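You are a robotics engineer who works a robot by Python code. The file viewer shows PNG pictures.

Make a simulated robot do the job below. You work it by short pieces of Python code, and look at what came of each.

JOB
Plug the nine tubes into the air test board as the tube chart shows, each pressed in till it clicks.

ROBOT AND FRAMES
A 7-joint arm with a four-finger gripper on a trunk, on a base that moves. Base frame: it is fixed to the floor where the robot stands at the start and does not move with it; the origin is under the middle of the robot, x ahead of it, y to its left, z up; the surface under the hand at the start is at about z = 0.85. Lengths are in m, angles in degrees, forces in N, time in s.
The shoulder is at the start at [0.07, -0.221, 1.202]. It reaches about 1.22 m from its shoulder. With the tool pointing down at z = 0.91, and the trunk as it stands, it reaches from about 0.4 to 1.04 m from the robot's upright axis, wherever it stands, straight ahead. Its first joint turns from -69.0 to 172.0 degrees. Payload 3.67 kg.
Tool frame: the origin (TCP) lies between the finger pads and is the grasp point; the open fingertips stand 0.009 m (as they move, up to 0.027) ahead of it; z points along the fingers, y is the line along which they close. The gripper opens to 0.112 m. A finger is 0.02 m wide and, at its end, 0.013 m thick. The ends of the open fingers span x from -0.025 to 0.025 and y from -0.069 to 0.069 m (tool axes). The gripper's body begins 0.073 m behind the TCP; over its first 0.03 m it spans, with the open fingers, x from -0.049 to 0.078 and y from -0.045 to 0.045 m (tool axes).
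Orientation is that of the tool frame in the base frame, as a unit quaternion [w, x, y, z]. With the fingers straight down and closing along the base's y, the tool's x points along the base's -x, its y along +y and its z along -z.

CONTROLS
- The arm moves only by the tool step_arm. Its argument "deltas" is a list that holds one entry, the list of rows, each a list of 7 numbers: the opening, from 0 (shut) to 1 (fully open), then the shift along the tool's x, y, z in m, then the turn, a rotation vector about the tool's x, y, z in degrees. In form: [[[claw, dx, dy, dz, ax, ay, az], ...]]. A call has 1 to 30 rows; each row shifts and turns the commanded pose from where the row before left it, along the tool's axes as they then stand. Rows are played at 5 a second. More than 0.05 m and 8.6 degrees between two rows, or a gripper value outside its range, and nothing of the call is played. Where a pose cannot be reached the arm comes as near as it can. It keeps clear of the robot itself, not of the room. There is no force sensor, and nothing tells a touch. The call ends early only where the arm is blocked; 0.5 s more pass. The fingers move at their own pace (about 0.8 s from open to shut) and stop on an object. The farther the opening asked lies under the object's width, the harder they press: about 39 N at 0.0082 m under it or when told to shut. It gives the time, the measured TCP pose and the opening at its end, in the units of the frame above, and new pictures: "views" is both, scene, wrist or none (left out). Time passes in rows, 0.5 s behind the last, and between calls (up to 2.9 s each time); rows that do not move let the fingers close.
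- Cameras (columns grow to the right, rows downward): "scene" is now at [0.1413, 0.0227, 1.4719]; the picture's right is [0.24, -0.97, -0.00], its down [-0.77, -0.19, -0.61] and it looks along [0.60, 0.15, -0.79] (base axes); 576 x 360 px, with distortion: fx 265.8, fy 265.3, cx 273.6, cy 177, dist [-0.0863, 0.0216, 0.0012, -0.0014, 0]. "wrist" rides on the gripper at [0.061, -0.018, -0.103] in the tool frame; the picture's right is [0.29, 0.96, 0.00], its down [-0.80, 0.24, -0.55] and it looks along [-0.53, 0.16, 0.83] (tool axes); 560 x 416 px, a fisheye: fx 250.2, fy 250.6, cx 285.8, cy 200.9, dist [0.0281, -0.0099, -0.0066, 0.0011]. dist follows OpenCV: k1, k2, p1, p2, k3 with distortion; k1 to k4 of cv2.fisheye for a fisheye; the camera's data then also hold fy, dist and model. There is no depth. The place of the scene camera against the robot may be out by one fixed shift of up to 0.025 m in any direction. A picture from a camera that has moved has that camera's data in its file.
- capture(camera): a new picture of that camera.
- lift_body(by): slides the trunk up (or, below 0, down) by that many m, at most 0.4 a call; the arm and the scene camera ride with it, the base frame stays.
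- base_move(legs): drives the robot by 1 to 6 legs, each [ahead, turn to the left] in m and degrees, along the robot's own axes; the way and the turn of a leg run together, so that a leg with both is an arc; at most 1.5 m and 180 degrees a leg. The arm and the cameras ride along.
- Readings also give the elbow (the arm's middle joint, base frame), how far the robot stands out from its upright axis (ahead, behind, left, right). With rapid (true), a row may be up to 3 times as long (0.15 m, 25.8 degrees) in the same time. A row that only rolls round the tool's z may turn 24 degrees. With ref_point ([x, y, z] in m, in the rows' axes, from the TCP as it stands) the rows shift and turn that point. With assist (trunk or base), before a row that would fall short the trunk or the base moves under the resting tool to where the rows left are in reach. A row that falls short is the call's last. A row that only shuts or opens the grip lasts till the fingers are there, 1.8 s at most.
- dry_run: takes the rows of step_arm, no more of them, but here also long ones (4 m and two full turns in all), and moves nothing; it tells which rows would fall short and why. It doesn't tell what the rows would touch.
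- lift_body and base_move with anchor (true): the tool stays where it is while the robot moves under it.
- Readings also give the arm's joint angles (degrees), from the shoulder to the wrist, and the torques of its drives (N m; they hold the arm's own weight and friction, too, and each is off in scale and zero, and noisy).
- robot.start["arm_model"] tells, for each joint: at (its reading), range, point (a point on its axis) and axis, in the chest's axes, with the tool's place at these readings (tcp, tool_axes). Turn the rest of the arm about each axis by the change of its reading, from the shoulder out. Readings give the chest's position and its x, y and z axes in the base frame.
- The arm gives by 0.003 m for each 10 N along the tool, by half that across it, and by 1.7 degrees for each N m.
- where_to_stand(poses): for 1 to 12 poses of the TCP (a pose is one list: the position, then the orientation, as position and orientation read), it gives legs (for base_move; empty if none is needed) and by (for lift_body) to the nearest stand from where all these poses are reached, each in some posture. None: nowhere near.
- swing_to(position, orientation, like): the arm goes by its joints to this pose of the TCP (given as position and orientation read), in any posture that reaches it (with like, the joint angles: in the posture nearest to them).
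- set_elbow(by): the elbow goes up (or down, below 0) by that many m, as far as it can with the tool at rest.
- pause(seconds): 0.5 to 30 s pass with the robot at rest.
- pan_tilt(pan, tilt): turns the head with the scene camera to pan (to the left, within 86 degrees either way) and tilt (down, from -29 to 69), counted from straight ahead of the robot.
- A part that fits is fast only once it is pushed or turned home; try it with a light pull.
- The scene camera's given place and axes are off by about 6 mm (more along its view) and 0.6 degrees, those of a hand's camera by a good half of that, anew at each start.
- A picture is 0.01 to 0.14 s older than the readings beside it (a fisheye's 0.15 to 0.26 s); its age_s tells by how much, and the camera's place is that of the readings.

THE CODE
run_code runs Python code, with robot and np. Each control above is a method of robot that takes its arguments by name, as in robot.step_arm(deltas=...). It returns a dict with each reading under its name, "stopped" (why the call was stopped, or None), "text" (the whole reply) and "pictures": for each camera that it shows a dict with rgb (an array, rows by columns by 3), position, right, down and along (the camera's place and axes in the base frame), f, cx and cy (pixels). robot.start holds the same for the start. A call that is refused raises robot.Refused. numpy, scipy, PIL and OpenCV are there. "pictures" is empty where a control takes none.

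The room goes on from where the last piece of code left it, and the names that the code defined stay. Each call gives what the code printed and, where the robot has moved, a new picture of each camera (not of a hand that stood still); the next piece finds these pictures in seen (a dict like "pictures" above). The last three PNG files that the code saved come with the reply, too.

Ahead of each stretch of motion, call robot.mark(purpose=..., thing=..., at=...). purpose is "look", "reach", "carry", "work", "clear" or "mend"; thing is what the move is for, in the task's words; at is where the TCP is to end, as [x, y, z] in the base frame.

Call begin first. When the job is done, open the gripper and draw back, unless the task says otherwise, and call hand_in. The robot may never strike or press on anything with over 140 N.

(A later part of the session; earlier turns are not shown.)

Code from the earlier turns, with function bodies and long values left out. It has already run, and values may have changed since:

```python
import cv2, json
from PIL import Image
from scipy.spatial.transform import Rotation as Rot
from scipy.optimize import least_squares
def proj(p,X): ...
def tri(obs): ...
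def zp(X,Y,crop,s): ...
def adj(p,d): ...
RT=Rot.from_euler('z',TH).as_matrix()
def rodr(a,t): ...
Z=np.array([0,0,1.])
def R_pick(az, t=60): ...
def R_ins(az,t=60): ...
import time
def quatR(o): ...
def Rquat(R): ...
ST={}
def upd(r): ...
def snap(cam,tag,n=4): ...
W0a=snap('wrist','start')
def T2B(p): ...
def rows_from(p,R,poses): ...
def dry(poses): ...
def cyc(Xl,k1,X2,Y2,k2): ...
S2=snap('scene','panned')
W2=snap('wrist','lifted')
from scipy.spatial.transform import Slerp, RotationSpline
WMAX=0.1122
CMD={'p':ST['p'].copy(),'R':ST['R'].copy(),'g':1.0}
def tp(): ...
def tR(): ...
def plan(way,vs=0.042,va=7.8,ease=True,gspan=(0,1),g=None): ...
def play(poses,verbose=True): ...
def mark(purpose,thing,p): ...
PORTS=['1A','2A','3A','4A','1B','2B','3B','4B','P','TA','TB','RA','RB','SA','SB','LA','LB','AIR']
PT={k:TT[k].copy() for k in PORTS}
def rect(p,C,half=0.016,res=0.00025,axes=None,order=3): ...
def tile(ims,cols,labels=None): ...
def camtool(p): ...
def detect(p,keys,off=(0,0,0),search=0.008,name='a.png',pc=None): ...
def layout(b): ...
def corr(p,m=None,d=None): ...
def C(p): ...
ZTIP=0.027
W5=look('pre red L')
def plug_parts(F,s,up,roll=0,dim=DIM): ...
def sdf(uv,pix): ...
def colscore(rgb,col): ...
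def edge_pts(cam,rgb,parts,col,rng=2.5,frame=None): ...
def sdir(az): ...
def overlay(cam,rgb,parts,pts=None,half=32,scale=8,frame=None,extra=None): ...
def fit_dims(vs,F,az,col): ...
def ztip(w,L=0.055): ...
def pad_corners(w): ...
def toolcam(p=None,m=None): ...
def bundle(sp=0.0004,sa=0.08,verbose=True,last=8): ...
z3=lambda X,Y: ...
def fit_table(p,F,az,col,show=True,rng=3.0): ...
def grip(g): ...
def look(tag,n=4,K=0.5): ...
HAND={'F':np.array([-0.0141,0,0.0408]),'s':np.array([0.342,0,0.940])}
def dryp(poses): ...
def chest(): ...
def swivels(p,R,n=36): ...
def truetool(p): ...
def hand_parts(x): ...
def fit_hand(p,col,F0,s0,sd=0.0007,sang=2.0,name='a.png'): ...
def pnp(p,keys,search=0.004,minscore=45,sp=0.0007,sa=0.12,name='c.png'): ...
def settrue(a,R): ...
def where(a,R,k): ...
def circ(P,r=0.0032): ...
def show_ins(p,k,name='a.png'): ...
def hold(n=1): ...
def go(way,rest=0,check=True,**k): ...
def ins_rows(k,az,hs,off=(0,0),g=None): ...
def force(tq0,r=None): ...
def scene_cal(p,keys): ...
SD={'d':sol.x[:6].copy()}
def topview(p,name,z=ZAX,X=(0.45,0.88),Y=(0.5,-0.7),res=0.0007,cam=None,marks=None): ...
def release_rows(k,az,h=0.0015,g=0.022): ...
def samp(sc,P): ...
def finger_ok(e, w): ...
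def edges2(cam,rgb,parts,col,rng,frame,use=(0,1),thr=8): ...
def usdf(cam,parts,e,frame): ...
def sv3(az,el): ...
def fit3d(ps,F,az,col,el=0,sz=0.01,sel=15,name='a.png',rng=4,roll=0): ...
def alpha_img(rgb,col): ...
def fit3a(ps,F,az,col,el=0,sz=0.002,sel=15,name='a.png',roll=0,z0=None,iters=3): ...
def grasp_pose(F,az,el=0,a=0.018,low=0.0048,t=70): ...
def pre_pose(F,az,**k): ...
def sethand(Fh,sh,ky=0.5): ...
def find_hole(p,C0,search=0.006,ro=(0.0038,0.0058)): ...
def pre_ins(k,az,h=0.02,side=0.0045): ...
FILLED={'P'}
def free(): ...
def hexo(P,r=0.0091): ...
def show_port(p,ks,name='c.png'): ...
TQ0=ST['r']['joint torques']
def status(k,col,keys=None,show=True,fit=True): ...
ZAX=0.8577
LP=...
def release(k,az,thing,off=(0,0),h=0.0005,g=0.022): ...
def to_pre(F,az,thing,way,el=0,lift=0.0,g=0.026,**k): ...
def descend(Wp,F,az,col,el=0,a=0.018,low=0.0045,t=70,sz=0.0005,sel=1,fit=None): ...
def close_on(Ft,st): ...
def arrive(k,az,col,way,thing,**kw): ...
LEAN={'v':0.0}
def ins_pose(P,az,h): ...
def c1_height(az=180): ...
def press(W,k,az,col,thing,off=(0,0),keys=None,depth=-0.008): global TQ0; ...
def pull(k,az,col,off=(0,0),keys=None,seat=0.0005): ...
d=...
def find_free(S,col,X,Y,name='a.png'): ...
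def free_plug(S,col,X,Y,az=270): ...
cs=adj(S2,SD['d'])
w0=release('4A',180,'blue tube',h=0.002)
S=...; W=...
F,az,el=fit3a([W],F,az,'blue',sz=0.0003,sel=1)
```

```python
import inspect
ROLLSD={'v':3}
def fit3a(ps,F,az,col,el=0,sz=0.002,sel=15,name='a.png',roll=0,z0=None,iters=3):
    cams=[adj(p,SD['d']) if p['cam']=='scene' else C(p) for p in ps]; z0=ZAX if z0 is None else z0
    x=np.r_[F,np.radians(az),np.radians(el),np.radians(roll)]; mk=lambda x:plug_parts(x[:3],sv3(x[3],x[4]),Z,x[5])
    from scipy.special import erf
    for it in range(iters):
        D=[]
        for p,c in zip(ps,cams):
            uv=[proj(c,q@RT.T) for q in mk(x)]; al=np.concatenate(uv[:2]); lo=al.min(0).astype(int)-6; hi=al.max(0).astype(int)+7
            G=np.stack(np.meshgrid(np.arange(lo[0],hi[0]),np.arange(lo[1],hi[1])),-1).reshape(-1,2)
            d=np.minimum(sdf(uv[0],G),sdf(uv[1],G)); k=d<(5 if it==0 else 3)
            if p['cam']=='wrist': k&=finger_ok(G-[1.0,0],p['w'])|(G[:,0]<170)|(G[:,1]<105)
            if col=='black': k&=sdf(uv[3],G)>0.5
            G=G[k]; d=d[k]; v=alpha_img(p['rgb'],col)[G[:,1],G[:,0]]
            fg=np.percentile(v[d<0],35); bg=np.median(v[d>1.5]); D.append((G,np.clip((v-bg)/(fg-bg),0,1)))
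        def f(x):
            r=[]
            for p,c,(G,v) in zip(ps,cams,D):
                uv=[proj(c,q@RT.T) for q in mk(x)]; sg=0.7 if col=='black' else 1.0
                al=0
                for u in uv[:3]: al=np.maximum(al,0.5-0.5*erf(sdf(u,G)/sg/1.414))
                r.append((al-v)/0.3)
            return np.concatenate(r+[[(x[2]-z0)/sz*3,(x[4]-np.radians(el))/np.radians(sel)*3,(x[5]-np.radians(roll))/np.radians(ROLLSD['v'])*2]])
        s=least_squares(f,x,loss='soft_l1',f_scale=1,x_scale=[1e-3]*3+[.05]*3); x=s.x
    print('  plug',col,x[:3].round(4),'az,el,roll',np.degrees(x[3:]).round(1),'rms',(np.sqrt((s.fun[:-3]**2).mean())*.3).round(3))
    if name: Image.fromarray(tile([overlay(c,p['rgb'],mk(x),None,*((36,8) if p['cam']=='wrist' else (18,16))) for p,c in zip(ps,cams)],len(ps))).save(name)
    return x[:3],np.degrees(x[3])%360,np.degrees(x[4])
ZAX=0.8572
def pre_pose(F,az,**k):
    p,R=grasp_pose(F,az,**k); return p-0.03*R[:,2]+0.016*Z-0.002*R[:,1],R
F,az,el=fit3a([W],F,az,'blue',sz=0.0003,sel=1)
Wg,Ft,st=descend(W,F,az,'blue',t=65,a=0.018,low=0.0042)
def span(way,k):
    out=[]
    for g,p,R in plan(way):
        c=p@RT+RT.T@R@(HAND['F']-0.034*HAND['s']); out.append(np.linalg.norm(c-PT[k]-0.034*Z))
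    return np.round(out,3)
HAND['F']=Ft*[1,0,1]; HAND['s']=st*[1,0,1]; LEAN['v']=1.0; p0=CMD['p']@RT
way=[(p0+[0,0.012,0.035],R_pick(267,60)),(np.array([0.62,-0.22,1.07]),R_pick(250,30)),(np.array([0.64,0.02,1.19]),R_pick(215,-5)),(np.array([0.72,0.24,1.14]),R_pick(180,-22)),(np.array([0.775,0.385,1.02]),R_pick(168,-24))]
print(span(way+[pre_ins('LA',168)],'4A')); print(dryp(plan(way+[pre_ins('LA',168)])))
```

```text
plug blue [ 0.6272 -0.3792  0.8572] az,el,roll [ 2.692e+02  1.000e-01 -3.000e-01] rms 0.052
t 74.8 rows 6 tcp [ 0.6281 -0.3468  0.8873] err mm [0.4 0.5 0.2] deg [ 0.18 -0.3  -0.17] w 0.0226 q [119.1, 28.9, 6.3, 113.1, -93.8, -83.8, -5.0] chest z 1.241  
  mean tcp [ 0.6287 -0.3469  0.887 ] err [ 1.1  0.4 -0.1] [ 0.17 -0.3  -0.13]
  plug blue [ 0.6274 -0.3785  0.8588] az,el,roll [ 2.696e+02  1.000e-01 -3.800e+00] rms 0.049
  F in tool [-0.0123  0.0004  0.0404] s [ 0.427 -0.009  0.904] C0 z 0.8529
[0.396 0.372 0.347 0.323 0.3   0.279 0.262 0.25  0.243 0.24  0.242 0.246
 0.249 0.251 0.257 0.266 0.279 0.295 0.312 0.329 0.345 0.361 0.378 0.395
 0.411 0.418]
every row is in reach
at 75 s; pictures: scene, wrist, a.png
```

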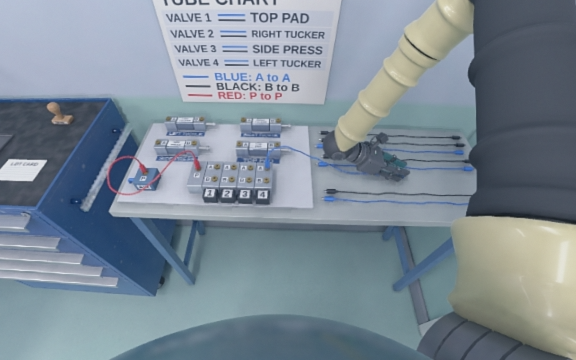

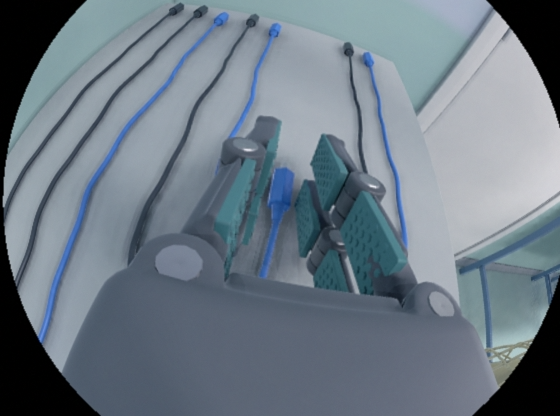

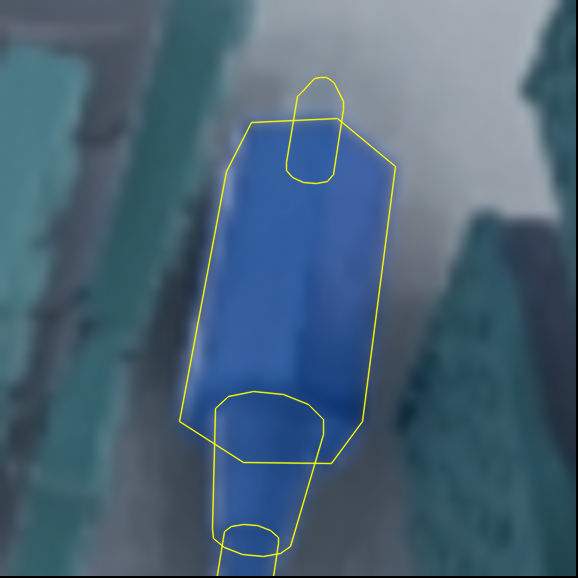

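```python
ZAX=0.8575
def in_tool(W,F,az,col,el=0,sel=1,name='a.png'):
    F3,az3,el3=fit3a([W],F,az,col,el=el,sz=0.00004,sel=sel,z0=F[2],name=name)
    ta,tRr=truetool(W); Ft=tRr.T@(F3-ta); st=tRr.T@sv3(np.radians(az3),np.radians(el3))
    print('  F in tool',Ft.round(4),'s',st.round(3),'C0 z',(ta+tRr@[-0.025,0,ZTIP])[2].round(4)); return Ft,st
def descend(Wp,F,az,col,el=0,a=0.019,low=0.0045,t=70,sel=1):
    settrue(*truetool(Wp)); gp,gR=grasp_pose(F,az,el,a=a,low=low,t=t)
    go([(gp-0.005*gR[:,2]+0.013*Z,gR),(gp,gR)],g=0.022/WMAX,vs=0.02,rest=2)
    W=look('at plug',K=0)
    W['d']=np.r_[0.5*Wp.get('d',np.zeros(6))[:3]+0.5*(CMD['p']-W['tp2']),Wp.get('d',np.zeros(6))[3:]]
    return (W,)+in_tool(W,F,az,col,el,sel)
def close_on(Ft,st):
    assert abs(Ft[1])<0.0035 and abs(st[1])<0.15,'plug not centred'
    F_=Ft.copy(); F_[1]=-0.0001; s_=st.copy(); s_[1]=0; sethand(F_,s_)
    grip(0.0); assert 0.013<ST['w']<0.0175,'grip width'
Ft,st=in_tool(Wg,np.array([F[0],F[1],ZAX]),az,'blue')
close_on(Ft,st)
W,S=arrive('LA',168,'blue',way,'blue tube',side=0.006)
```

```text
plug blue [ 0.6272 -0.3794  0.8575] az,el,roll [ 2.696e+02  2.000e-01 -4.800e+00] rms 0.058
  F in tool [-0.013   0.0006  0.0418] s [ 0.429 -0.01   0.903] C0 z 0.8529
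t 75.4 rows 1 tcp [ 0.6287 -0.3467  0.8887] err mm [1.1 0.6 1.6] deg [ 0.2  -0.21 -0.04] w 0.0154 q [119.2, 29.0, 6.3, 113.1, -93.8, -83.8, -5.1] chest z 1.241  
t 81.4 rows 28 tcp [0.7907 0.4153 0.9654] err mm [1.7 0.7 4.4] deg [ 0.29 -0.19 -0.17] w 0.0154 q [115.7, -15.0, 27.9, 65.5, -55.1, -48.6, 90.3] chest z 1.2406  
  mean tcp [0.7912 0.4149 0.9648] err [2.2 0.2 3.8] [ 0.33 -0.26 -0.25]
  pnp ['LA', 'LB'] d [-3.2 -2.6  1.3] [-0.05  0.01  0.01] max 0.02
  pin off LA: [-2.2 -8.2] mm, face height 25.2 mm, lean [-0.7  0.5] deg
  in hand F [-0.0134 -0.0006  0.0415] pitch,yaw,roll [25.5 -0.6 -0.1] tip [-0.0096 -0.0007  0.0496] n 45 rms 0.27
at 82 s; pictures: scene, wrist, a.png, c.png, sc.png
```

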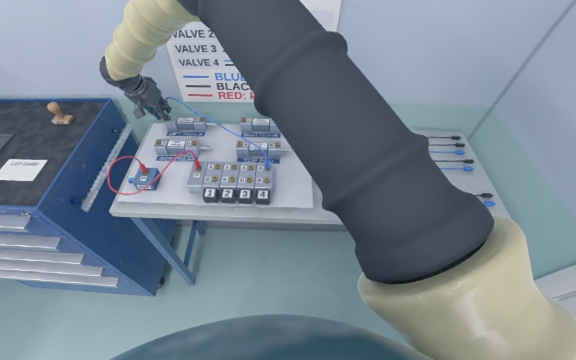

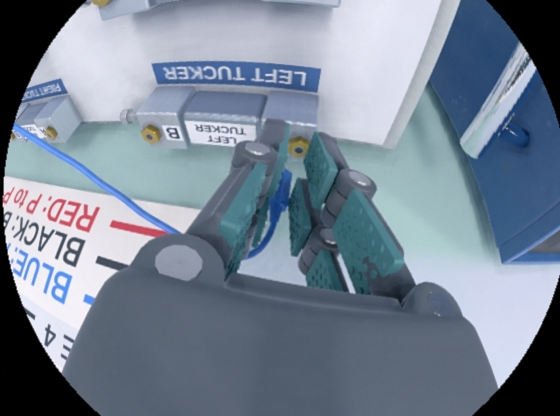

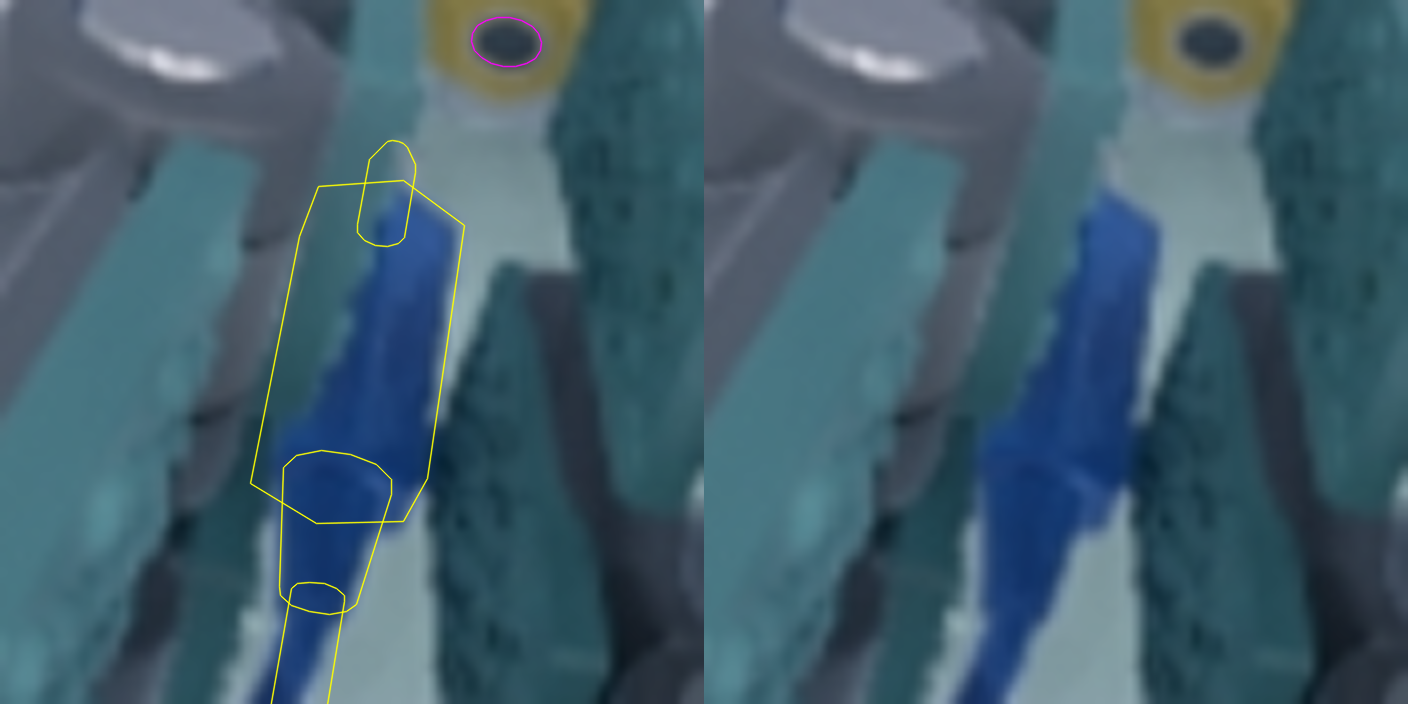

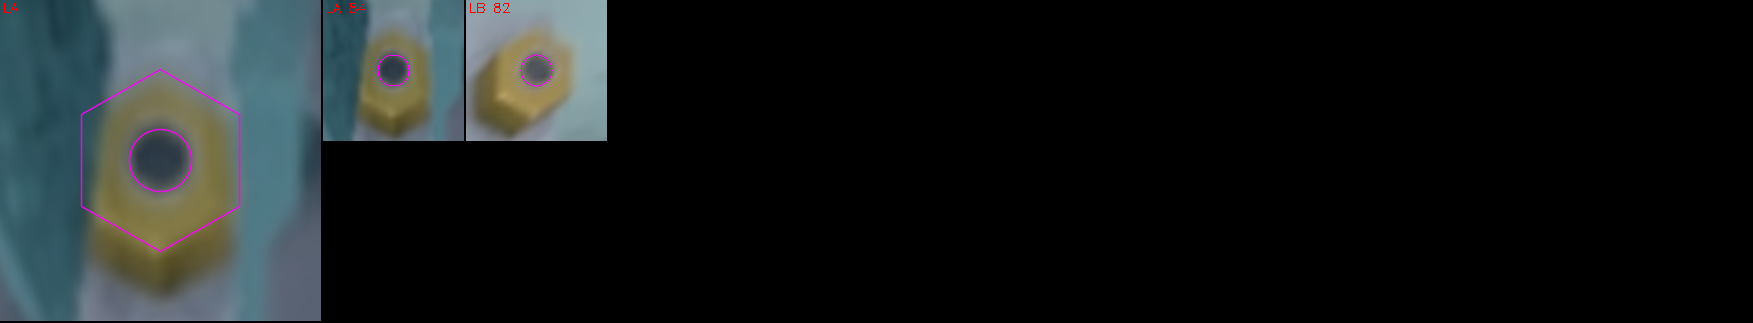

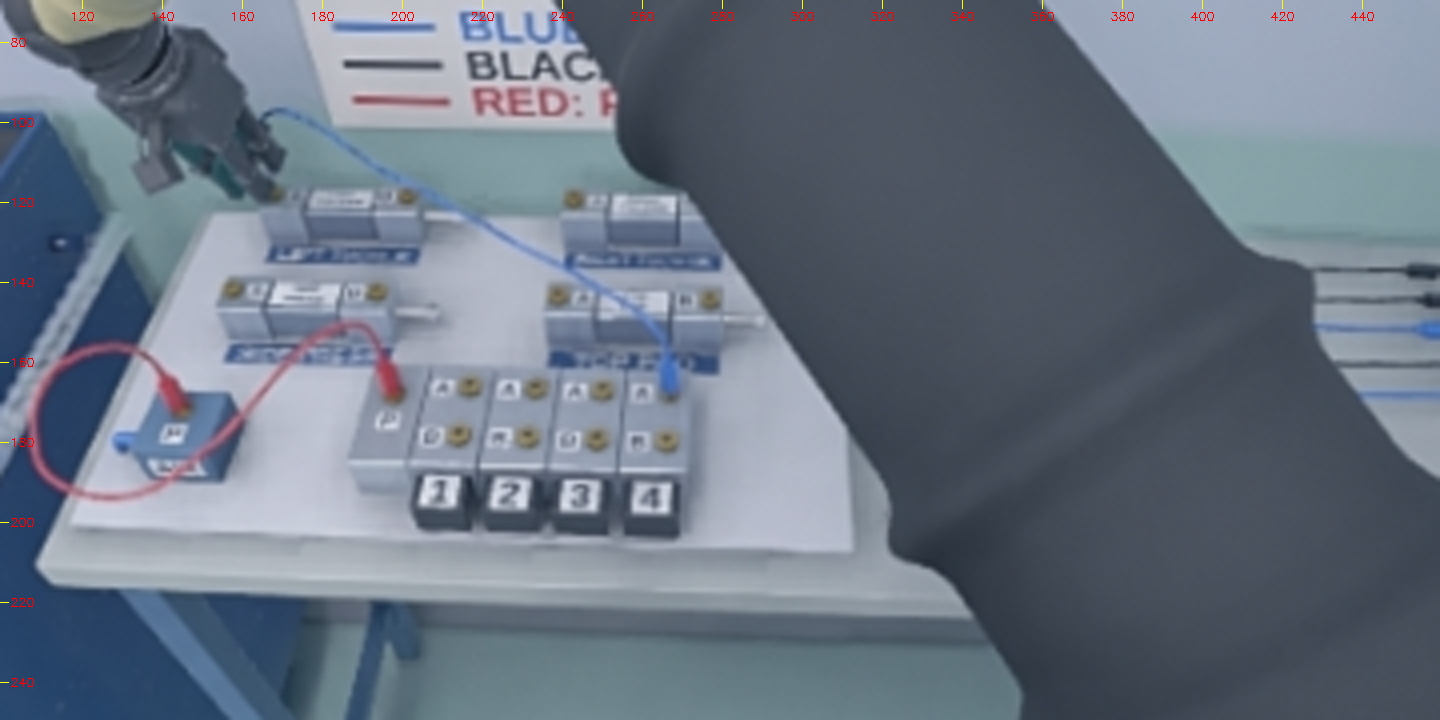

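```python
def use_fit(W,col,kF=1.0,ks=0.5):
    Fh,sh,im=fit_hand(W,col,HAND['F'],HAND['s']); s=HAND['s']+ks*(sh-HAND['s']); HAND['F']=HAND['F']+kF*(Fh-HAND['F']); HAND['s']=s/np.linalg.norm(s)
use_fit(W,'blue')
settrue(*truetool(W)); t=dryp(ins_rows('LA',168,[0.015,0.008,-0.008])); print(t); assert t=='every row is in reach'
d=press(W,'LA',168,'blue','blue tube',keys=['LB'])
if d[2]<3: d=pull('LA',168,'blue',seat=d[2]*1e-3,keys=['LB'])
```

```text
in hand F [-0.0134 -0.0006  0.0415] pitch,yaw,roll [25.5 -0.6 -0.1] tip [-0.0096 -0.0007  0.0496] n 45 rms 0.27
every row is in reach
t 84.0 rows 11 tcp [0.7917 0.4246 0.9402] err mm [1.7 3.6 7.6] deg [-0.24 -1.36 -0.01] w 0.0154 q [113.2, -16.8, 26.2, 63.1, -55.5, -47.6, 90.9] chest z 1.2409  
  mean tcp [0.7918 0.4244 0.94  ] err [1.8 3.5 7.4] [-0.2  -1.27  0.05]
  pnp ['LB'] d [-1.9 -3.3  0.9] [-0.03 -0.   -0.04] max 0.01
  >> face off LA: [ 0.7 -0.1  1. ] mm  force 14.5
t 85.1 rows 5 tcp [0.7938 0.4238 0.9419] err mm [ 3.7  2.9 -3.2] deg [-0.04  0.31  0.15] w 0.0154 q [113.2, -16.1, 27.0, 62.9, -54.5, -48.2, 89.3] chest z 1.2409  
  mean tcp [0.7934 0.4235 0.941 ] err [ 3.4  2.5 -4.1] [-0.    0.31  0.14]
  pnp ['LB'] d [-1.9 -2.9  0.6] [-0.02  0.01 -0.04] max 0.01
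  >> face off LA: [ 1.4 -0.5  0.9] mm  force -5.6
at 85 s; pictures: scene, wrist, a.png
```

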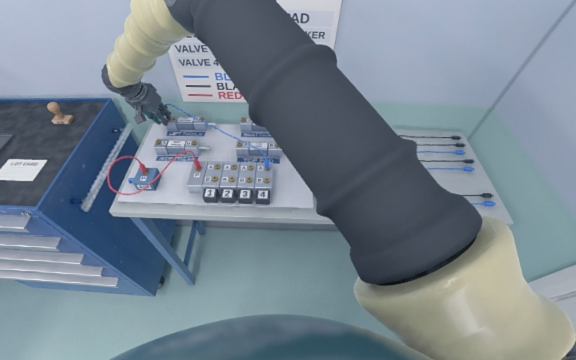

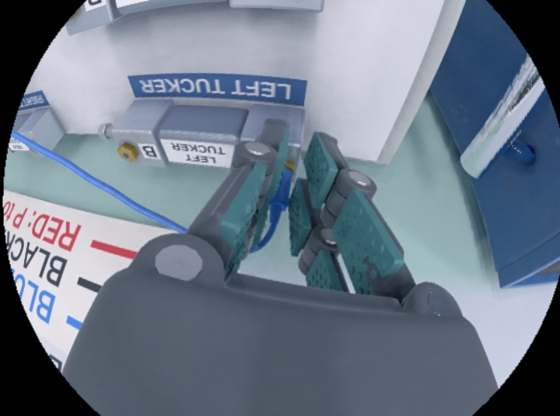

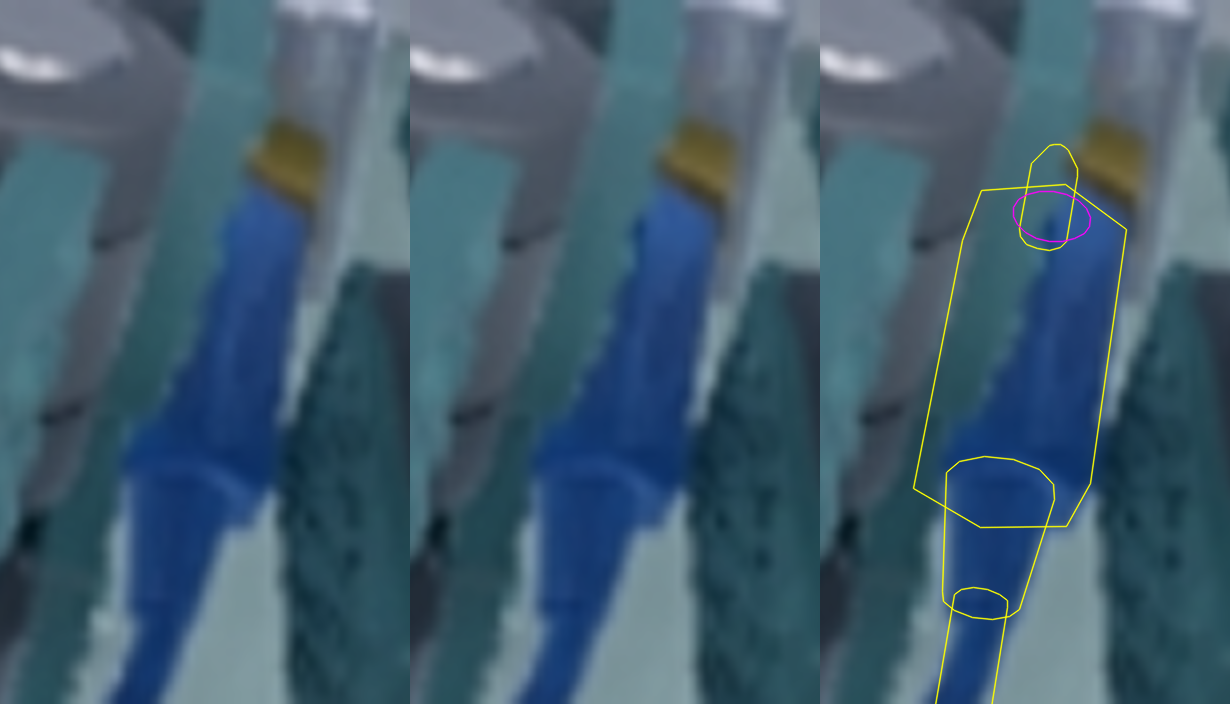

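```python
w0=release('LA',168,'blue tube',h=0.001)
F=np.array([*LP['b3'],ZAX])
W,S=to_pre(F,90,'blue tube',[w0,(np.array([0.745,0.41,1.04]),R_pick(168,-18)),(np.array([0.69,0.2,1.09]),R_pick(150,5)),(np.array([0.665,-0.03,1.05]),R_pick(118,36)),(np.array([0.665,-0.15,0.965]),R_pick(97,61))])
a,R=pnp(W,['4B','TB','3A','3B','RB'],minscore=12,sp=0.001)
F,az,el=fit3a([W],F,90,'blue',sz=0.00004,sel=1)
```

```text
t 85.9 rows 1 tcp [0.7926 0.4231 0.9402] err mm [ 2.6  2.1 -1.4] deg [ 0.04 -0.22  0.09] w 0.0218 q [113.2, -16.3, 26.6, 63.0, -54.7, -47.7, 89.8] chest z 1.2411  
t 90.7 rows 23 tcp [ 0.662  -0.1732  0.913 ] err mm [-0.  -0.2  1.3] deg [-0.34  0.03  0.02] w 0.0257 q [111.2, 78.4, 35.6, 105.0, 0.6, -43.2, 62.2] chest z 1.2401  
  mean tcp [ 0.6628 -0.1734  0.9127] err [ 0.8 -0.3  1. ] [-0.34  0.05  0.05]
  pnp ['4B', 'TB', 'RB'] d [-0.4  0.4  0. ] [ 0.   -0.02  0.05] max 0.04
  plug blue [ 0.6649 -0.1105  0.8575] az,el,roll [90.3  0.2 -5.1] rms 0.057
at 91 s; pictures: scene, wrist, c.png, a.png
```

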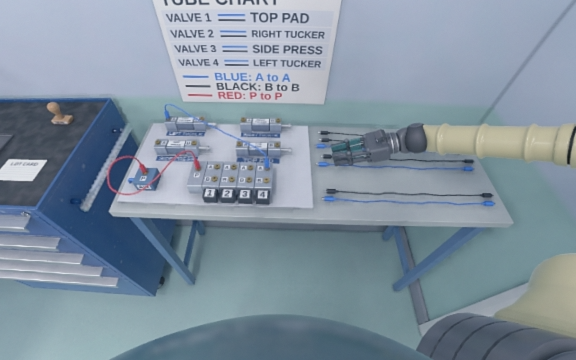

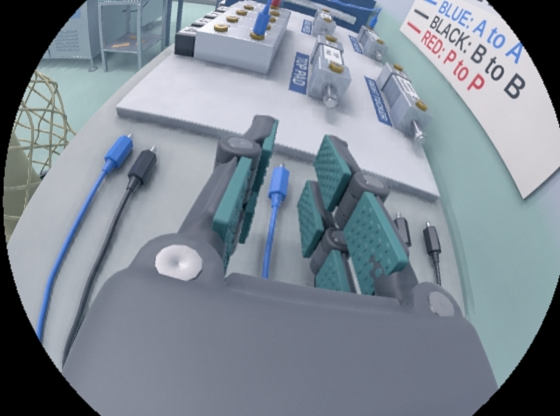

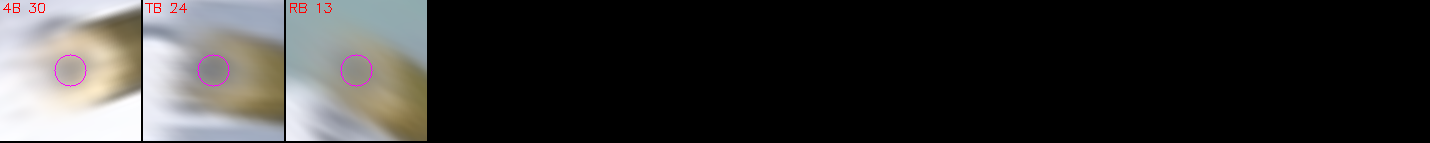

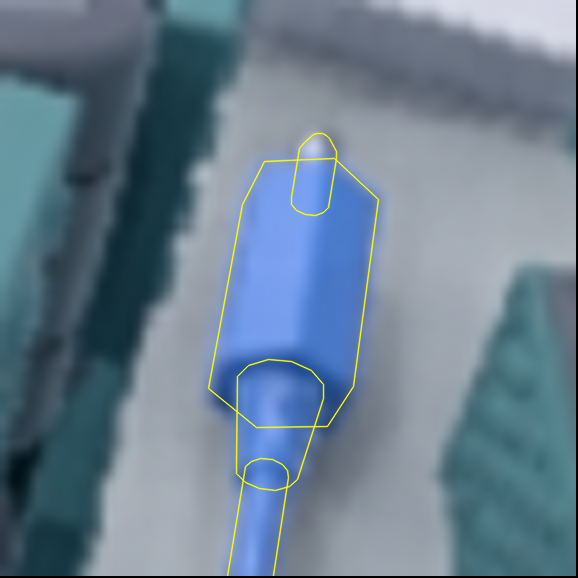

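```python
Wpre=W
def seatview(p,ks,name='b.png',half=16,scale=16):
    ims=[]
    for k in ks:
        parts=plug_parts(PT[k]+[0,0,0.0],-Z,np.array([-1.,0,0])); ims.append(overlay(C(p),p['rgb'],parts,None,half,scale))
        c=proj(C(p),parts[0]@RT.T).mean(0).round().astype(int); pad=cv2.copyMakeBorder(p['rgb'],100,100,100,100,0)
        ims.append(cv2.resize(pad[c[1]+100-half:c[1]+100+half,c[0]+100-half:c[0]+100+half],None,fx=scale,fy=scale,interpolation=cv2.INTER_CUBIC))
    Image.fromarray(tile(ims,4 if len(ks)>1 else 2)).save(name)
seatview(W,['4A'],half=22,scale=12)
# --- quasi-static rod model
NS=18; LT=0.452; DL=LT/NS
BOX=[((0.532,0.624),(0.039,0.278),0.9015),((0.50,0.532),(0.04,0.23),0.896),((0.682,0.718),(0.012,0.158),0.9015),((0.80,0.837),(0.012,0.158),0.9015),((0.682,0.718),(0.28,0.426),0.9015),((0.80,0.837),(0.28,0.426),0.9015),((0.535,0.59),(0.39,0.437),0.9015),((0.497,0.85),(-0.082,0.47),0.861),((0.467,0.868),(-0.68,0.5),0.851)]
def frame_of(tan,up):
    tan=tan/np.linalg.norm(tan); u=up-tan*(up@tan); u/=np.linalg.norm(u); return np.array([tan,np.cross(u,tan),u]).T
def rod_pts(Rs,p0): return p0+np.r_[np.zeros((1,3)),np.cumsum(Rs[:,:,0]*DL,0)]
def rod_relax(Rs,p0,R0,p1,R1,Lg=0.11,gj=1.0,iters=25):
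    w=DL/Lg**3; kb=np.array([gj,1,1])/DL
    for it in range(iters):
        P=rod_pts(Rs,p0); allR=np.concatenate([R0[None],Rs,R1[None]]); n=NS
        om=Rot.from_matrix(np.einsum('nji,njk->nik',allR[:-1],allR[1:])).as_rotvec()
        H=np.zeros((3*n,3*n)); g=np.zeros(3*n)
        for j in range(n+1):
            Rm=allR[j]@rodr(om[j]/max(np.linalg.norm(om[j]),1e-9),np.linalg.norm(om[j])/2); Kj=Rm@np.diag(kb)@Rm.T; m=Rm@(kb*om[j])
            if j<n: g[3*j:3*j+3]+=m; H[3*j:3*j+3,3*j:3*j+3]+=Kj
            if j>0: g[3*j-3:3*j]-=m; H[3*j-3:3*j,3*j-3:3*j]+=Kj
            if 0<j<n: H[3*j:3*j+3,3*j-3:3*j]-=Kj; H[3*j-3:3*j,3*j:3*j+3]-=Kj
        t=Rs[:,:,0]*DL; Sk=np.zeros((n,3,3)); Sk[:,0,1]=t[:,2];Sk[:,0,2]=-t[:,1];Sk[:,1,0]=-t[:,2];Sk[:,1,2]=t[:,0];Sk[:,2,0]=t[:,1];Sk[:,2,1]=-t[:,0]
        Jall=np.concatenate(list(Sk),1)
        for i in range(1,n+1):
            Ji=Jall.copy(); Ji[:,3*i:]=0; g+=w*Ji[2]
            zt=max([b[2] for b in BOX if b[0][0]<P[i,0]<b[0][1] and b[1][0]<P[i,1]<b[1][1]]+[0])+0.002
            if P[i,2]<zt and i<n: kc=2e4; g+=kc*(P[i,2]-zt)*Ji[2]; H+=kc*np.outer(Ji[2],Ji[2])
            if P[i,0]>0.868: kc=2e4; g+=kc*(P[i,0]-0.868)*Ji[0]; H+=kc*np.outer(Ji[0],Ji[0])
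        H+=np.eye(3*n)*8
        KK=np.block([[H,Jall.T],[Jall,-1e-8*np.eye(3)]]); dx=np.linalg.solve(KK,np.r_[-g,p1-P[-1]])[:3*n]
        mx=np.abs(dx).max()
        if mx>0.2: dx*=0.2/mx
        Rs=Rot.from_rotvec(dx.reshape(-1,3)).as_matrix()@Rs
        if mx<2e-3: break
    return Rs
def rod_run(k1,az1,poses,Fh,sh,**kw):
    """first plug in port k1 (camera side az1); second plug follows the tool poses (bench axes)"""
    p0=PT[k1]+0.034*Z
    def end(p,R): return p+R@(Fh-0.034*sh),frame_of(R@sh,R[:,0])
    p1,R1=end(*poses[0]); d=p1-p0; d[2]=0; d/=np.linalg.norm(d)
    R0=frame_of(Z,-d); Rf=frame_of(d,Z)
    Rs=Slerp([0,0.2,0.35,0.7,1],Rot.from_matrix([R0,Rf,frame_of(d-0.5*Z,Z),Rf,Rf]))((np.arange(NS)+.5)/NS).as_matrix()
    a0=np.degrees(np.arctan2(-d[1],-d[0])); da=(az1-a0+180)%360-180
    for u in np.linspace(0,1,6): Rs=rod_relax(Rs,p0,frame_of(Z,sdir(a0+u*da)),p1,R1,**kw)
    R0=frame_of(Z,sdir(az1)); out=[]
    for p,R in poses:
        Rs=rod_relax(Rs,p0,R0,*end(p,R),**kw); out.append(rod_pts(Rs,p0))
    Rs=rod_relax(Rs,p0,R0,*end(p,R),**dict(kw,iters=200)); out.append(rod_pts(Rs,p0))
    return out
def path_from(p,R,way):
    sv=dict(CMD); CMD['p'],CMD['R']=T2B(p),RT@R; pl=plan(way); CMD.update(sv); return [(p,R)]+[(a@RT,RT.T@b) for g,a,b in pl]
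Fh0=np.array([-0.0158,0,0.0419]); sh0=np.array([0.332,0,0.943]); svH=dict(HAND); HAND['F'],HAND['s']=Fh0,sh0; LEAN['v']=0
redpath=path_from(np.array([0.526,-0.15,0.923]),R_pick(257,57),[(np.array([0.56,-0.09,1.02]),R_pick(275,40)),(np.array([0.63,0.05,1.12]),R_pick(310,12)),(np.array([0.64,0.24,1.16]),R_pick(345,-8)),(np.array([0.605,0.39,1.07]),R_pick(358,-18)),ins_pose(PT['AIR'],360,0)])
im=cv2.resize(S['rgb'][100:230,90:300],None,fx=6,fy=6,interpolation=cv2.INTER_CUBIC).copy(); cs=adj(S,SD['d']); t0=time.time()
for (Lg,gj),c in zip([(0.09,1),(0.12,1),(0.15,1),(0.12,0.3)],[(255,255,0),(0,255,0),(0,255,255),(255,0,255)]):
    P=rod_run('P',180,redpath,Fh0,sh0,Lg=Lg,gj=gj)[-1]; uv=((proj(cs,P@RT.T)-[90,100]+.5)*6).astype(np.int32); cv2.polylines(im,[uv],False,c,1,cv2.LINE_AA)
print(time.time()-t0); Image.fromarray(im).save('a.png')
```

```text
8.287657260894775
at 91 s; pictures: b.png, a.png
```

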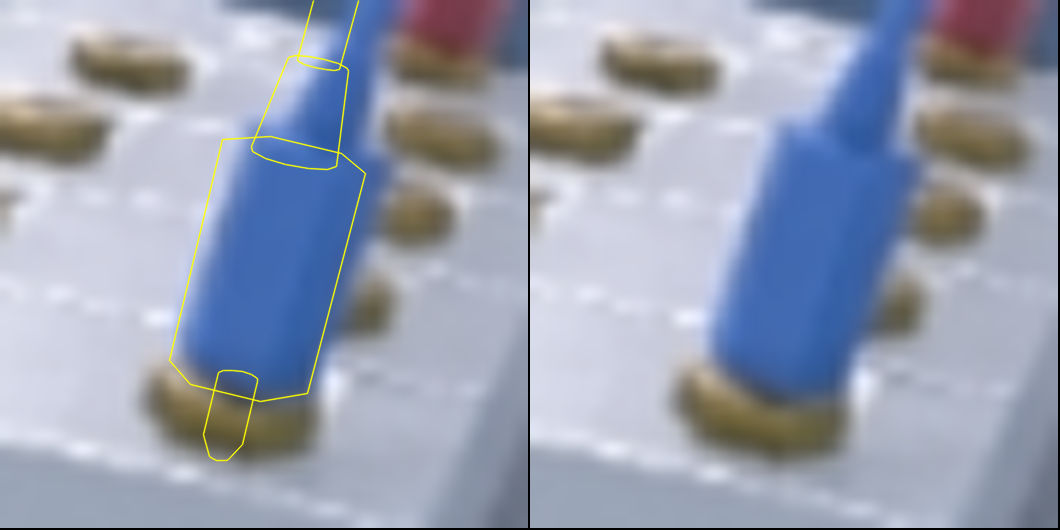

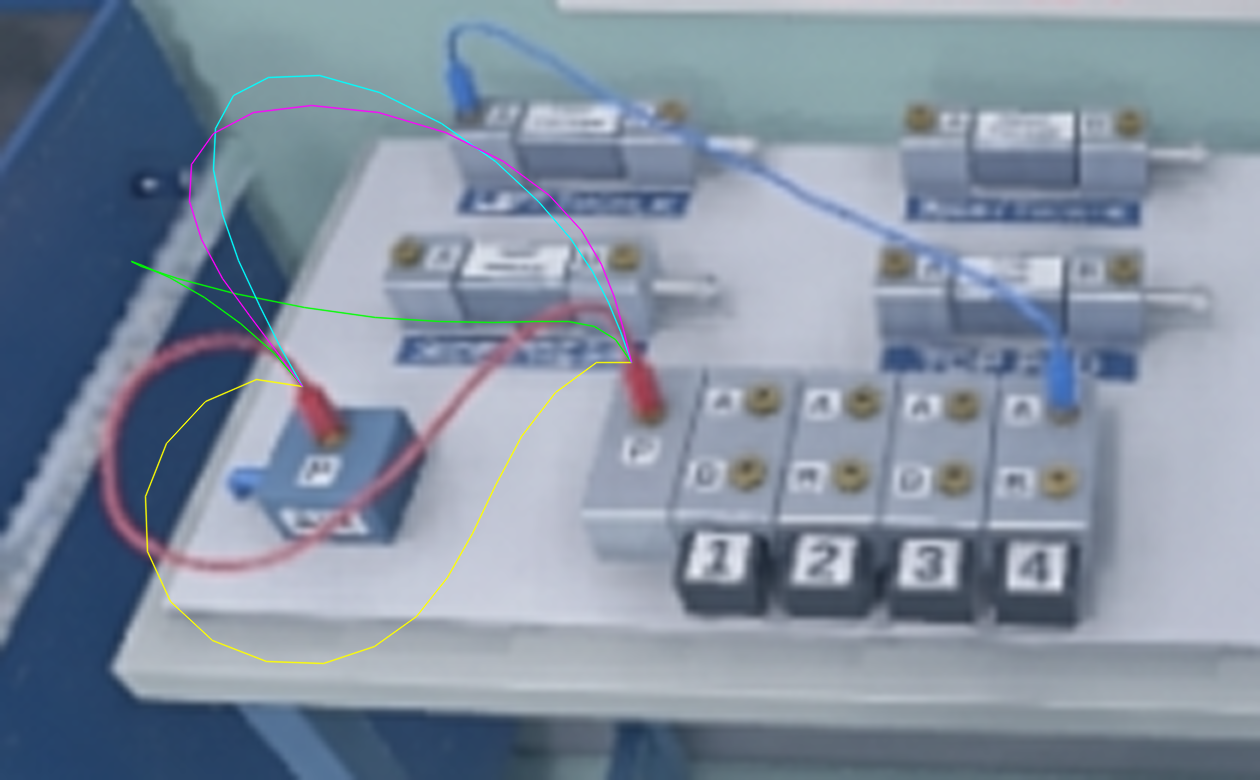

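```python
def rod_relax(Rs,p0,R0,p1,R1,Lg=0.095,gj=1.0,ke=3,iters=25):
    w=DL/Lg**3; kb=np.array([gj,1,1])/DL; n=NS
    kj=np.ones(n+1); kj[0]=kj[-1]=ke; tri_=np.repeat(np.tril(np.ones((n,n))),3,1)
    for it in range(iters):
        P=rod_pts(Rs,p0); allR=np.concatenate([R0[None],Rs,R1[None]])
        om=Rot.from_matrix(np.einsum('nji,njk->nik',allR[:-1],allR[1:])).as_rotvec()
        Rm=allR[:-1]@Rot.from_rotvec(om/2).as_matrix(); Ks=(Rm*kb)@Rm.transpose(0,2,1)*kj[:,None,None]; ms=np.einsum('nij,nj->ni',Rm,kb*om)*kj[:,None]
        H=np.zeros((n,3,n,3)); ii=np.arange(n); H[ii,:,ii,:]=Ks[:-1]+Ks[1:]; H[ii[1:],:,ii[:-1],:]=-Ks[1:-1]; H[ii[:-1],:,ii[1:],:]=-Ks[1:-1]; H=H.reshape(3*n,3*n)
        g=(ms[:-1]-ms[1:]).ravel()
        t=Rs[:,:,0]*DL; Sk=np.zeros((n,3,3)); Sk[:,0,1]=t[:,2];Sk[:,0,2]=-t[:,1];Sk[:,1,0]=-t[:,2];Sk[:,1,2]=t[:,0];Sk[:,2,0]=t[:,1];Sk[:,2,1]=-t[:,0]
        Jall=np.concatenate(list(Sk),1); Jz=tri_*Jall[2]; Jx=tri_*Jall[0]; g=g+w*Jz.sum(0); Q=P[1:]
        zt=np.zeros(n)
        for b in BOX: zt=np.maximum(zt,b[2]*((Q[:,0]>b[0][0])&(Q[:,0]<b[0][1])&(Q[:,1]>b[1][0])&(Q[:,1]<b[1][1])))
        pen=np.minimum(Q[:,2]-zt-0.002,0); pen[-1]=0; a=pen<0; g+=2e4*pen@Jz; H+=2e4*Jz[a].T@Jz[a]
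        pen=np.maximum(Q[:,0]-0.868,0); a=pen>0; g+=2e4*pen@Jx; H+=2e4*Jx[a].T@Jx[a]
        H+=np.eye(3*n)*8
        KK=np.block([[H,Jall.T],[Jall,-1e-8*np.eye(3)]]); dx=np.linalg.solve(KK,np.r_[-g,p1-P[-1]])[:3*n]
        mx=np.abs(dx).max()
        if mx>0.2: dx*=0.2/mx
        Rs=Rot.from_rotvec(dx.reshape(-1,3)).as_matrix()@Rs
        if mx<2e-3: break
    return Rs
im=cv2.resize(S['rgb'][100:230,90:300],None,fx=6,fy=6,interpolation=cv2.INTER_CUBIC).copy(); t0=time.time()
for (Lg,gj,ke),c in zip([(0.09,1,3),(0.09,2,3),(0.08,2,8),(0.09,4,8),(0.08,1,8)],[(255,255,0),(0,255,0),(0,255,255),(255,0,255),(0,0,0)]):
    P=rod_run('P',180,redpath,Fh0,sh0,Lg=Lg,gj=gj,ke=ke)[-1]; uv=((proj(cs,P@RT.T)-[90,100]+.5)*6).astype(np.int32); cv2.polylines(im,[uv],False,c,1,cv2.LINE_AA); print(P[[3,6,9,12,15]].round(3).tolist())
print(time.time()-t0); Image.fromarray(im).save('a.png')
```

```text
[[0.548, 0.282, 0.983], [0.49, 0.318, 0.952], [0.451, 0.377, 0.932], [0.467, 0.438, 0.964], [0.533, 0.437, 0.992]]
[[0.552, 0.29, 0.979], [0.502, 0.332, 0.943], [0.464, 0.391, 0.919], [0.474, 0.45, 0.956], [0.535, 0.442, 0.99]]
[[0.557, 0.289, 0.977], [0.514, 0.329, 0.93], [0.482, 0.387, 0.897], [0.483, 0.446, 0.935], [0.534, 0.44, 0.985]]
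[[0.561, 0.291, 0.985], [0.513, 0.337, 0.95], [0.474, 0.394, 0.925], [0.481, 0.452, 0.964], [0.542, 0.439, 0.996]]
[[0.553, 0.285, 0.978], [0.507, 0.322, 0.933], [0.474, 0.379, 0.901], [0.479, 0.439, 0.938], [0.533, 0.437, 0.985]]
3.5452797412872314
at 91 s; pictures: a.png
```

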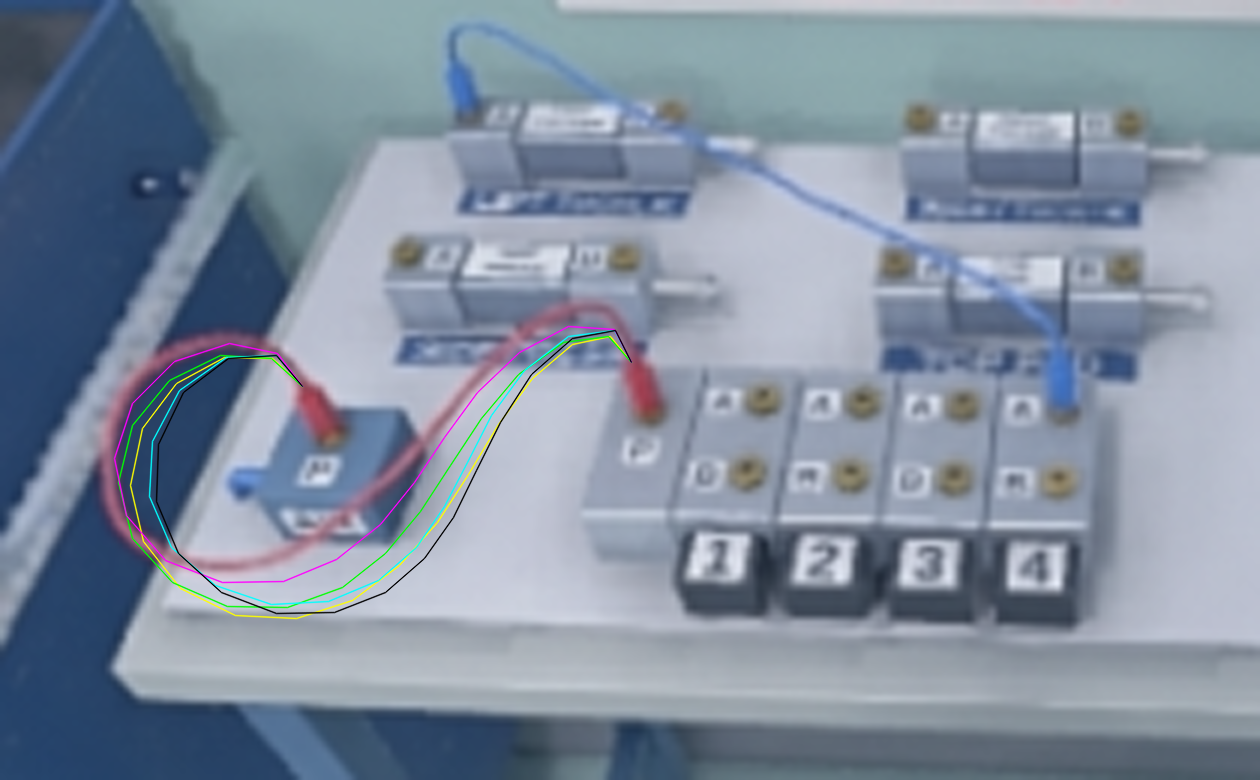

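```python
RP=dict(Lg=0.088,gj=4,ke=50)
Fh0=np.array([-0.0134,0,0.0415]); sh0=np.array([0.425,0,0.905]); HAND['F'],HAND['s']=Fh0,sh0
def std_way(k1,k2,az2,Ffree,bias=(0,0),H=0.25):
    A=PT[k1]; B=PT[k2]; b=np.array([bias[0],bias[1],0]); f=lambda u:270+(az2-270)*u
    def tcp_for(c,R): return c-R@(HAND['F']-0.034*HAND['s'])
    pts=[(np.array([Ffree[0],Ffree[1]+0.045,0.895]),R_pick(270,60)),
         (np.array([0.7*Ffree[0]+0.3*A[0],0.6*Ffree[1]+0.4*A[1],0.94+H*0.55])+b*.5,R_pick(f(.25),30)),
         (np.array([*(0.75*A+0.25*B)[:2],0.94+H])+b-[0,0.03,0],R_pick(f(.65),-5)),
         (np.array([*(0.25*A+0.75*B)[:2],0.94+H*0.7])+b,R_pick(f(.95),-22)),
         (np.array([*B[:2],1.015])+b*.5,R_pick(az2,-25))]
    return [(tcp_for(c,R),R) for c,R in pts]
def predict(k1,az1,k2,az2,bias=(0,0),Ffree=None,way=None):
    A=PT[k1]; Ffree=np.array([A[0]+0.02,A[1]-0.43,ZAX]) if Ffree is None else Ffree
    p,R=grasp_pose(Ffree,270,t=65)
    return rod_run(k1,az1,path_from(p,R,(way or std_way(k1,k2,az2,Ffree,bias))+[ins_pose(PT[k2],az2,0)]),HAND['F'],HAND['s'],**RP)
def planplot(curves,labels,name='a.png',cols=3,sc=900):
    ims=[]
    T=lambda P:np.c_[(0.5-P[:,1])*sc,(0.9-P[:,0])*sc].round().astype(np.int32)
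    for cv,lb in zip(curves,labels):
        im=np.full((int(0.48*sc),int(0.65*sc),3),255,np.uint8)
        for b in BOX[:7]:
            q=T(np.array([[b[0][0],b[1][0]],[b[0][1],b[1][1]]])); cv2.rectangle(im,tuple(map(int,q[0])),tuple(map(int,q[1])),(210,210,210),1)
        for k in PORTS:
            q=T(PT[k][None])[0]; cv2.circle(im,tuple(map(int,q)),7,(150,150,150) if k in FILLED else (220,160,0),-1); cv2.putText(im,k,(int(q[0])+6,int(q[1])+16),0,0.35,(0,0,0),1)
        for P,c in cv:
            q=T(P); cv2.polylines(im,[q],False,c,2,cv2.LINE_AA)
            for i in range(3,len(P)-2,3): cv2.putText(im,'%d'%round((P[i,2]-0.908)*100),(int(q[i,0])+3,int(q[i,1])-4),0,0.4,c,1)
        cv2.putText(im,lb,(4,14),0,0.45,(0,0,0),1); ims.append(im)
    Image.fromarray(tile(ims,cols)).save(name)
cur=[];lab=[]; t0=time.time()
for k1,k2,azs in (('3A','SA',(180,240,320)),('1A','TA',(220,270,320)),('2A','RA',(140,180,235))):
    for az2 in azs:
        nrm=np.cross(Z,PT[k2]-PT[k1]); nrm=nrm[:2]/np.linalg.norm(nrm)
        cur.append([(predict(k1,180,k2,az2,b*nrm)[-1],c) for b,c in ((-0.06,(255,0,0)),(0,(0,150,0)),(0.06,(0,0,255)))]); lab.append('%s-%s az2 %d (red: path right, blue: left)'%(k1,k2,az2))
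print(time.time()-t0); planplot(cur,lab)
```

```text
22.73169445991516
at 91 s; pictures: a.png
```

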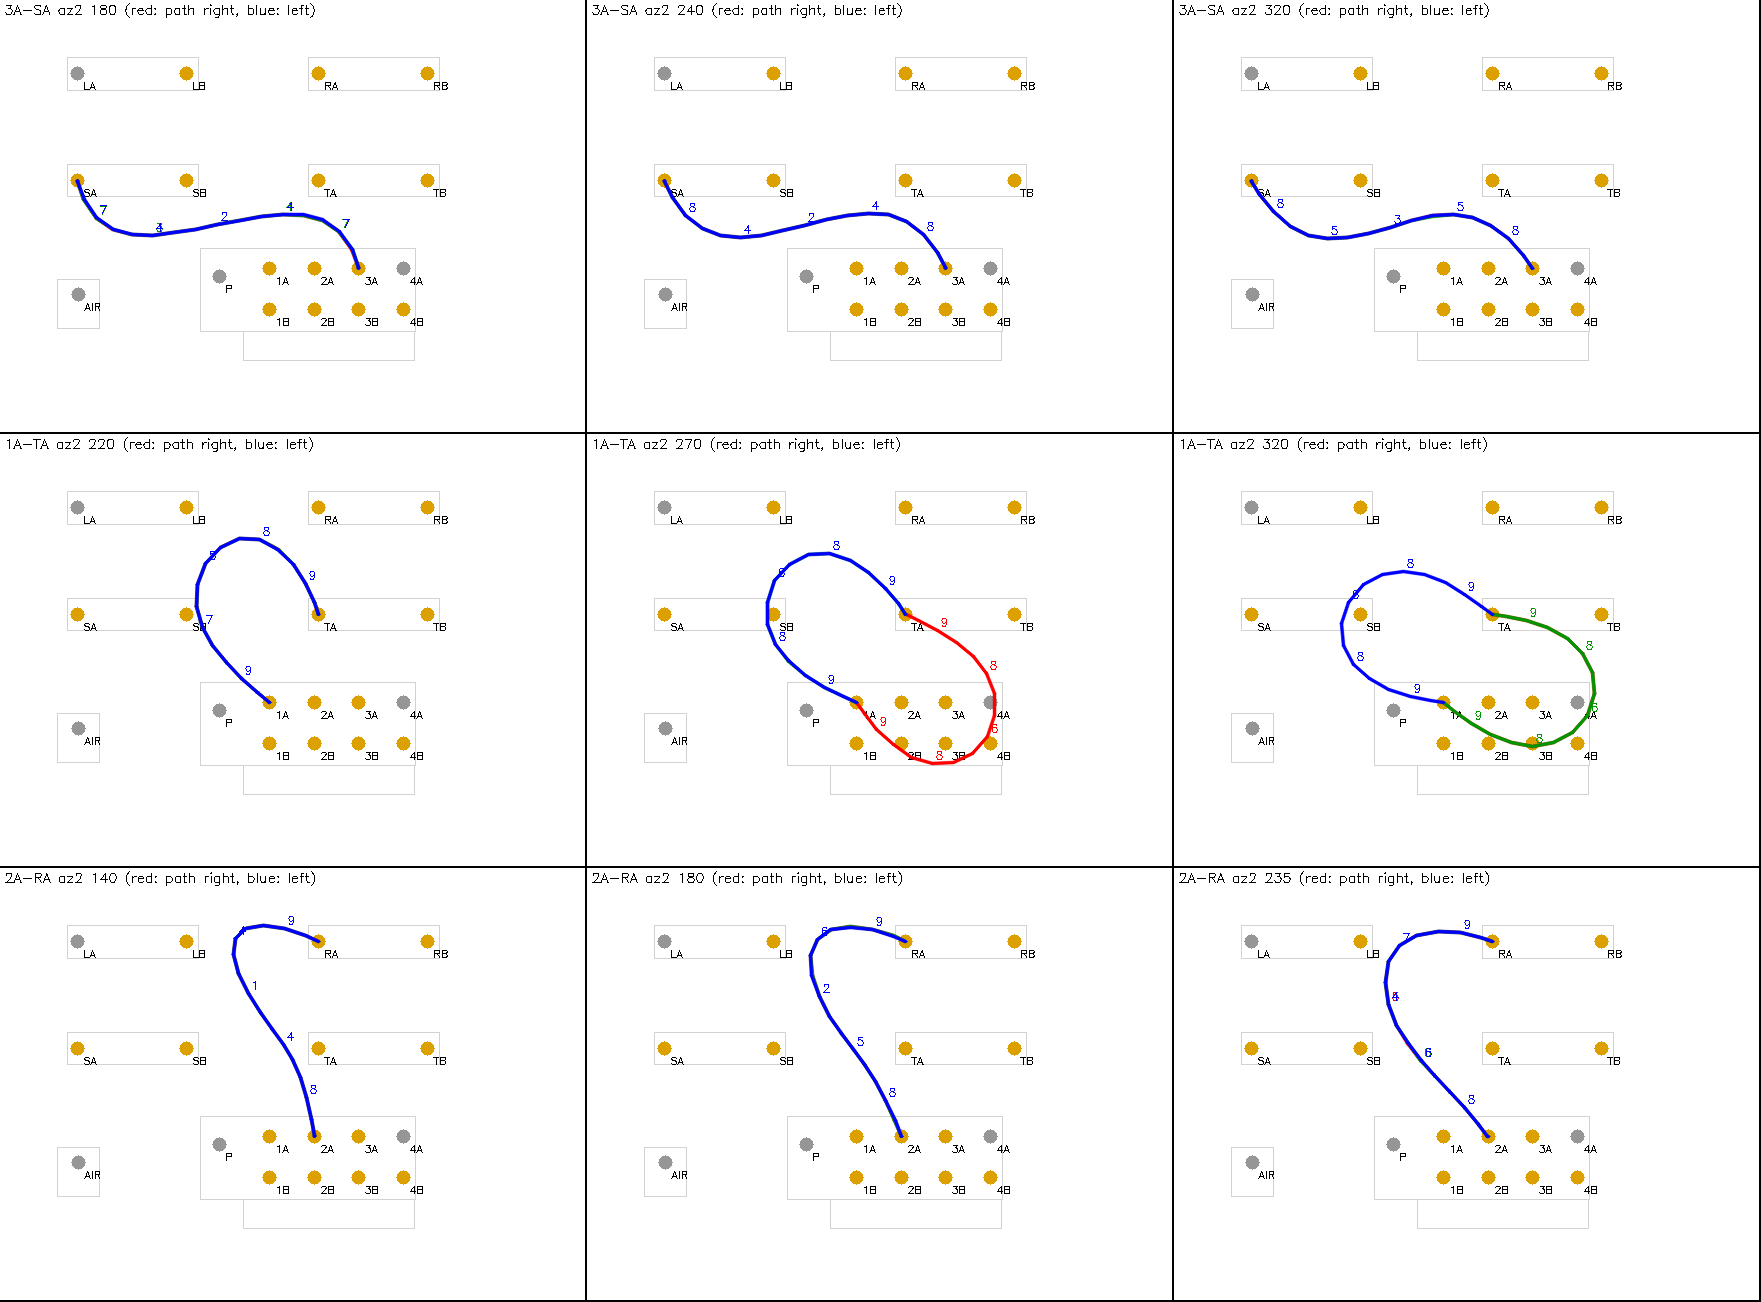

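```python
cur=[];lab=[]
for k1,az1,k2,azs in (('1A',180,'TA',(130,160,190)),('4B',180,'LB',(150,190,230)),('3B',180,'SB',(120,180,240)),('2B',180,'RB',(150,190,235))):
    for az2 in azs:
        nrm=np.cross(Z,PT[k2]-PT[k1]); nrm=nrm[:2]/np.linalg.norm(nrm)
        cur.append([(predict(k1,az1,k2,az2,b*nrm)[-1],c) for b,c in ((-0.06,(255,0,0)),(0.06,(0,0,255)))]); lab.append('%s-%s az2 %d'%(k1,k2,az2))
planplot(cur,lab,sc=750)
cur=[];lab=[]
for k1,k2,azs in (('RB','2B',(90,135,180)),('TB','1B',(90,180,230)),('TA','1A',(0,90,270)),('RA','2A',(90,135,180))):
    for az1 in azs:
        nrm=np.cross(Z,PT[k2]-PT[k1]); nrm=nrm[:2]/np.linalg.norm(nrm)
        cur.append([(predict(k1,az1,k2,180,b*nrm,Ffree=np.array([PT[k1][0]-0.01,PT[k1][1]-0.43,ZAX]))[-1],c) for b,c in ((-0.06,(255,0,0)),(0.06,(0,0,255)))]); lab.append('%s-%s az1 %d'%(k1,k2,az1))
planplot(cur,lab,'b.png',sc=750)
```

```text
at 91 s; pictures: a.png, b.png
```

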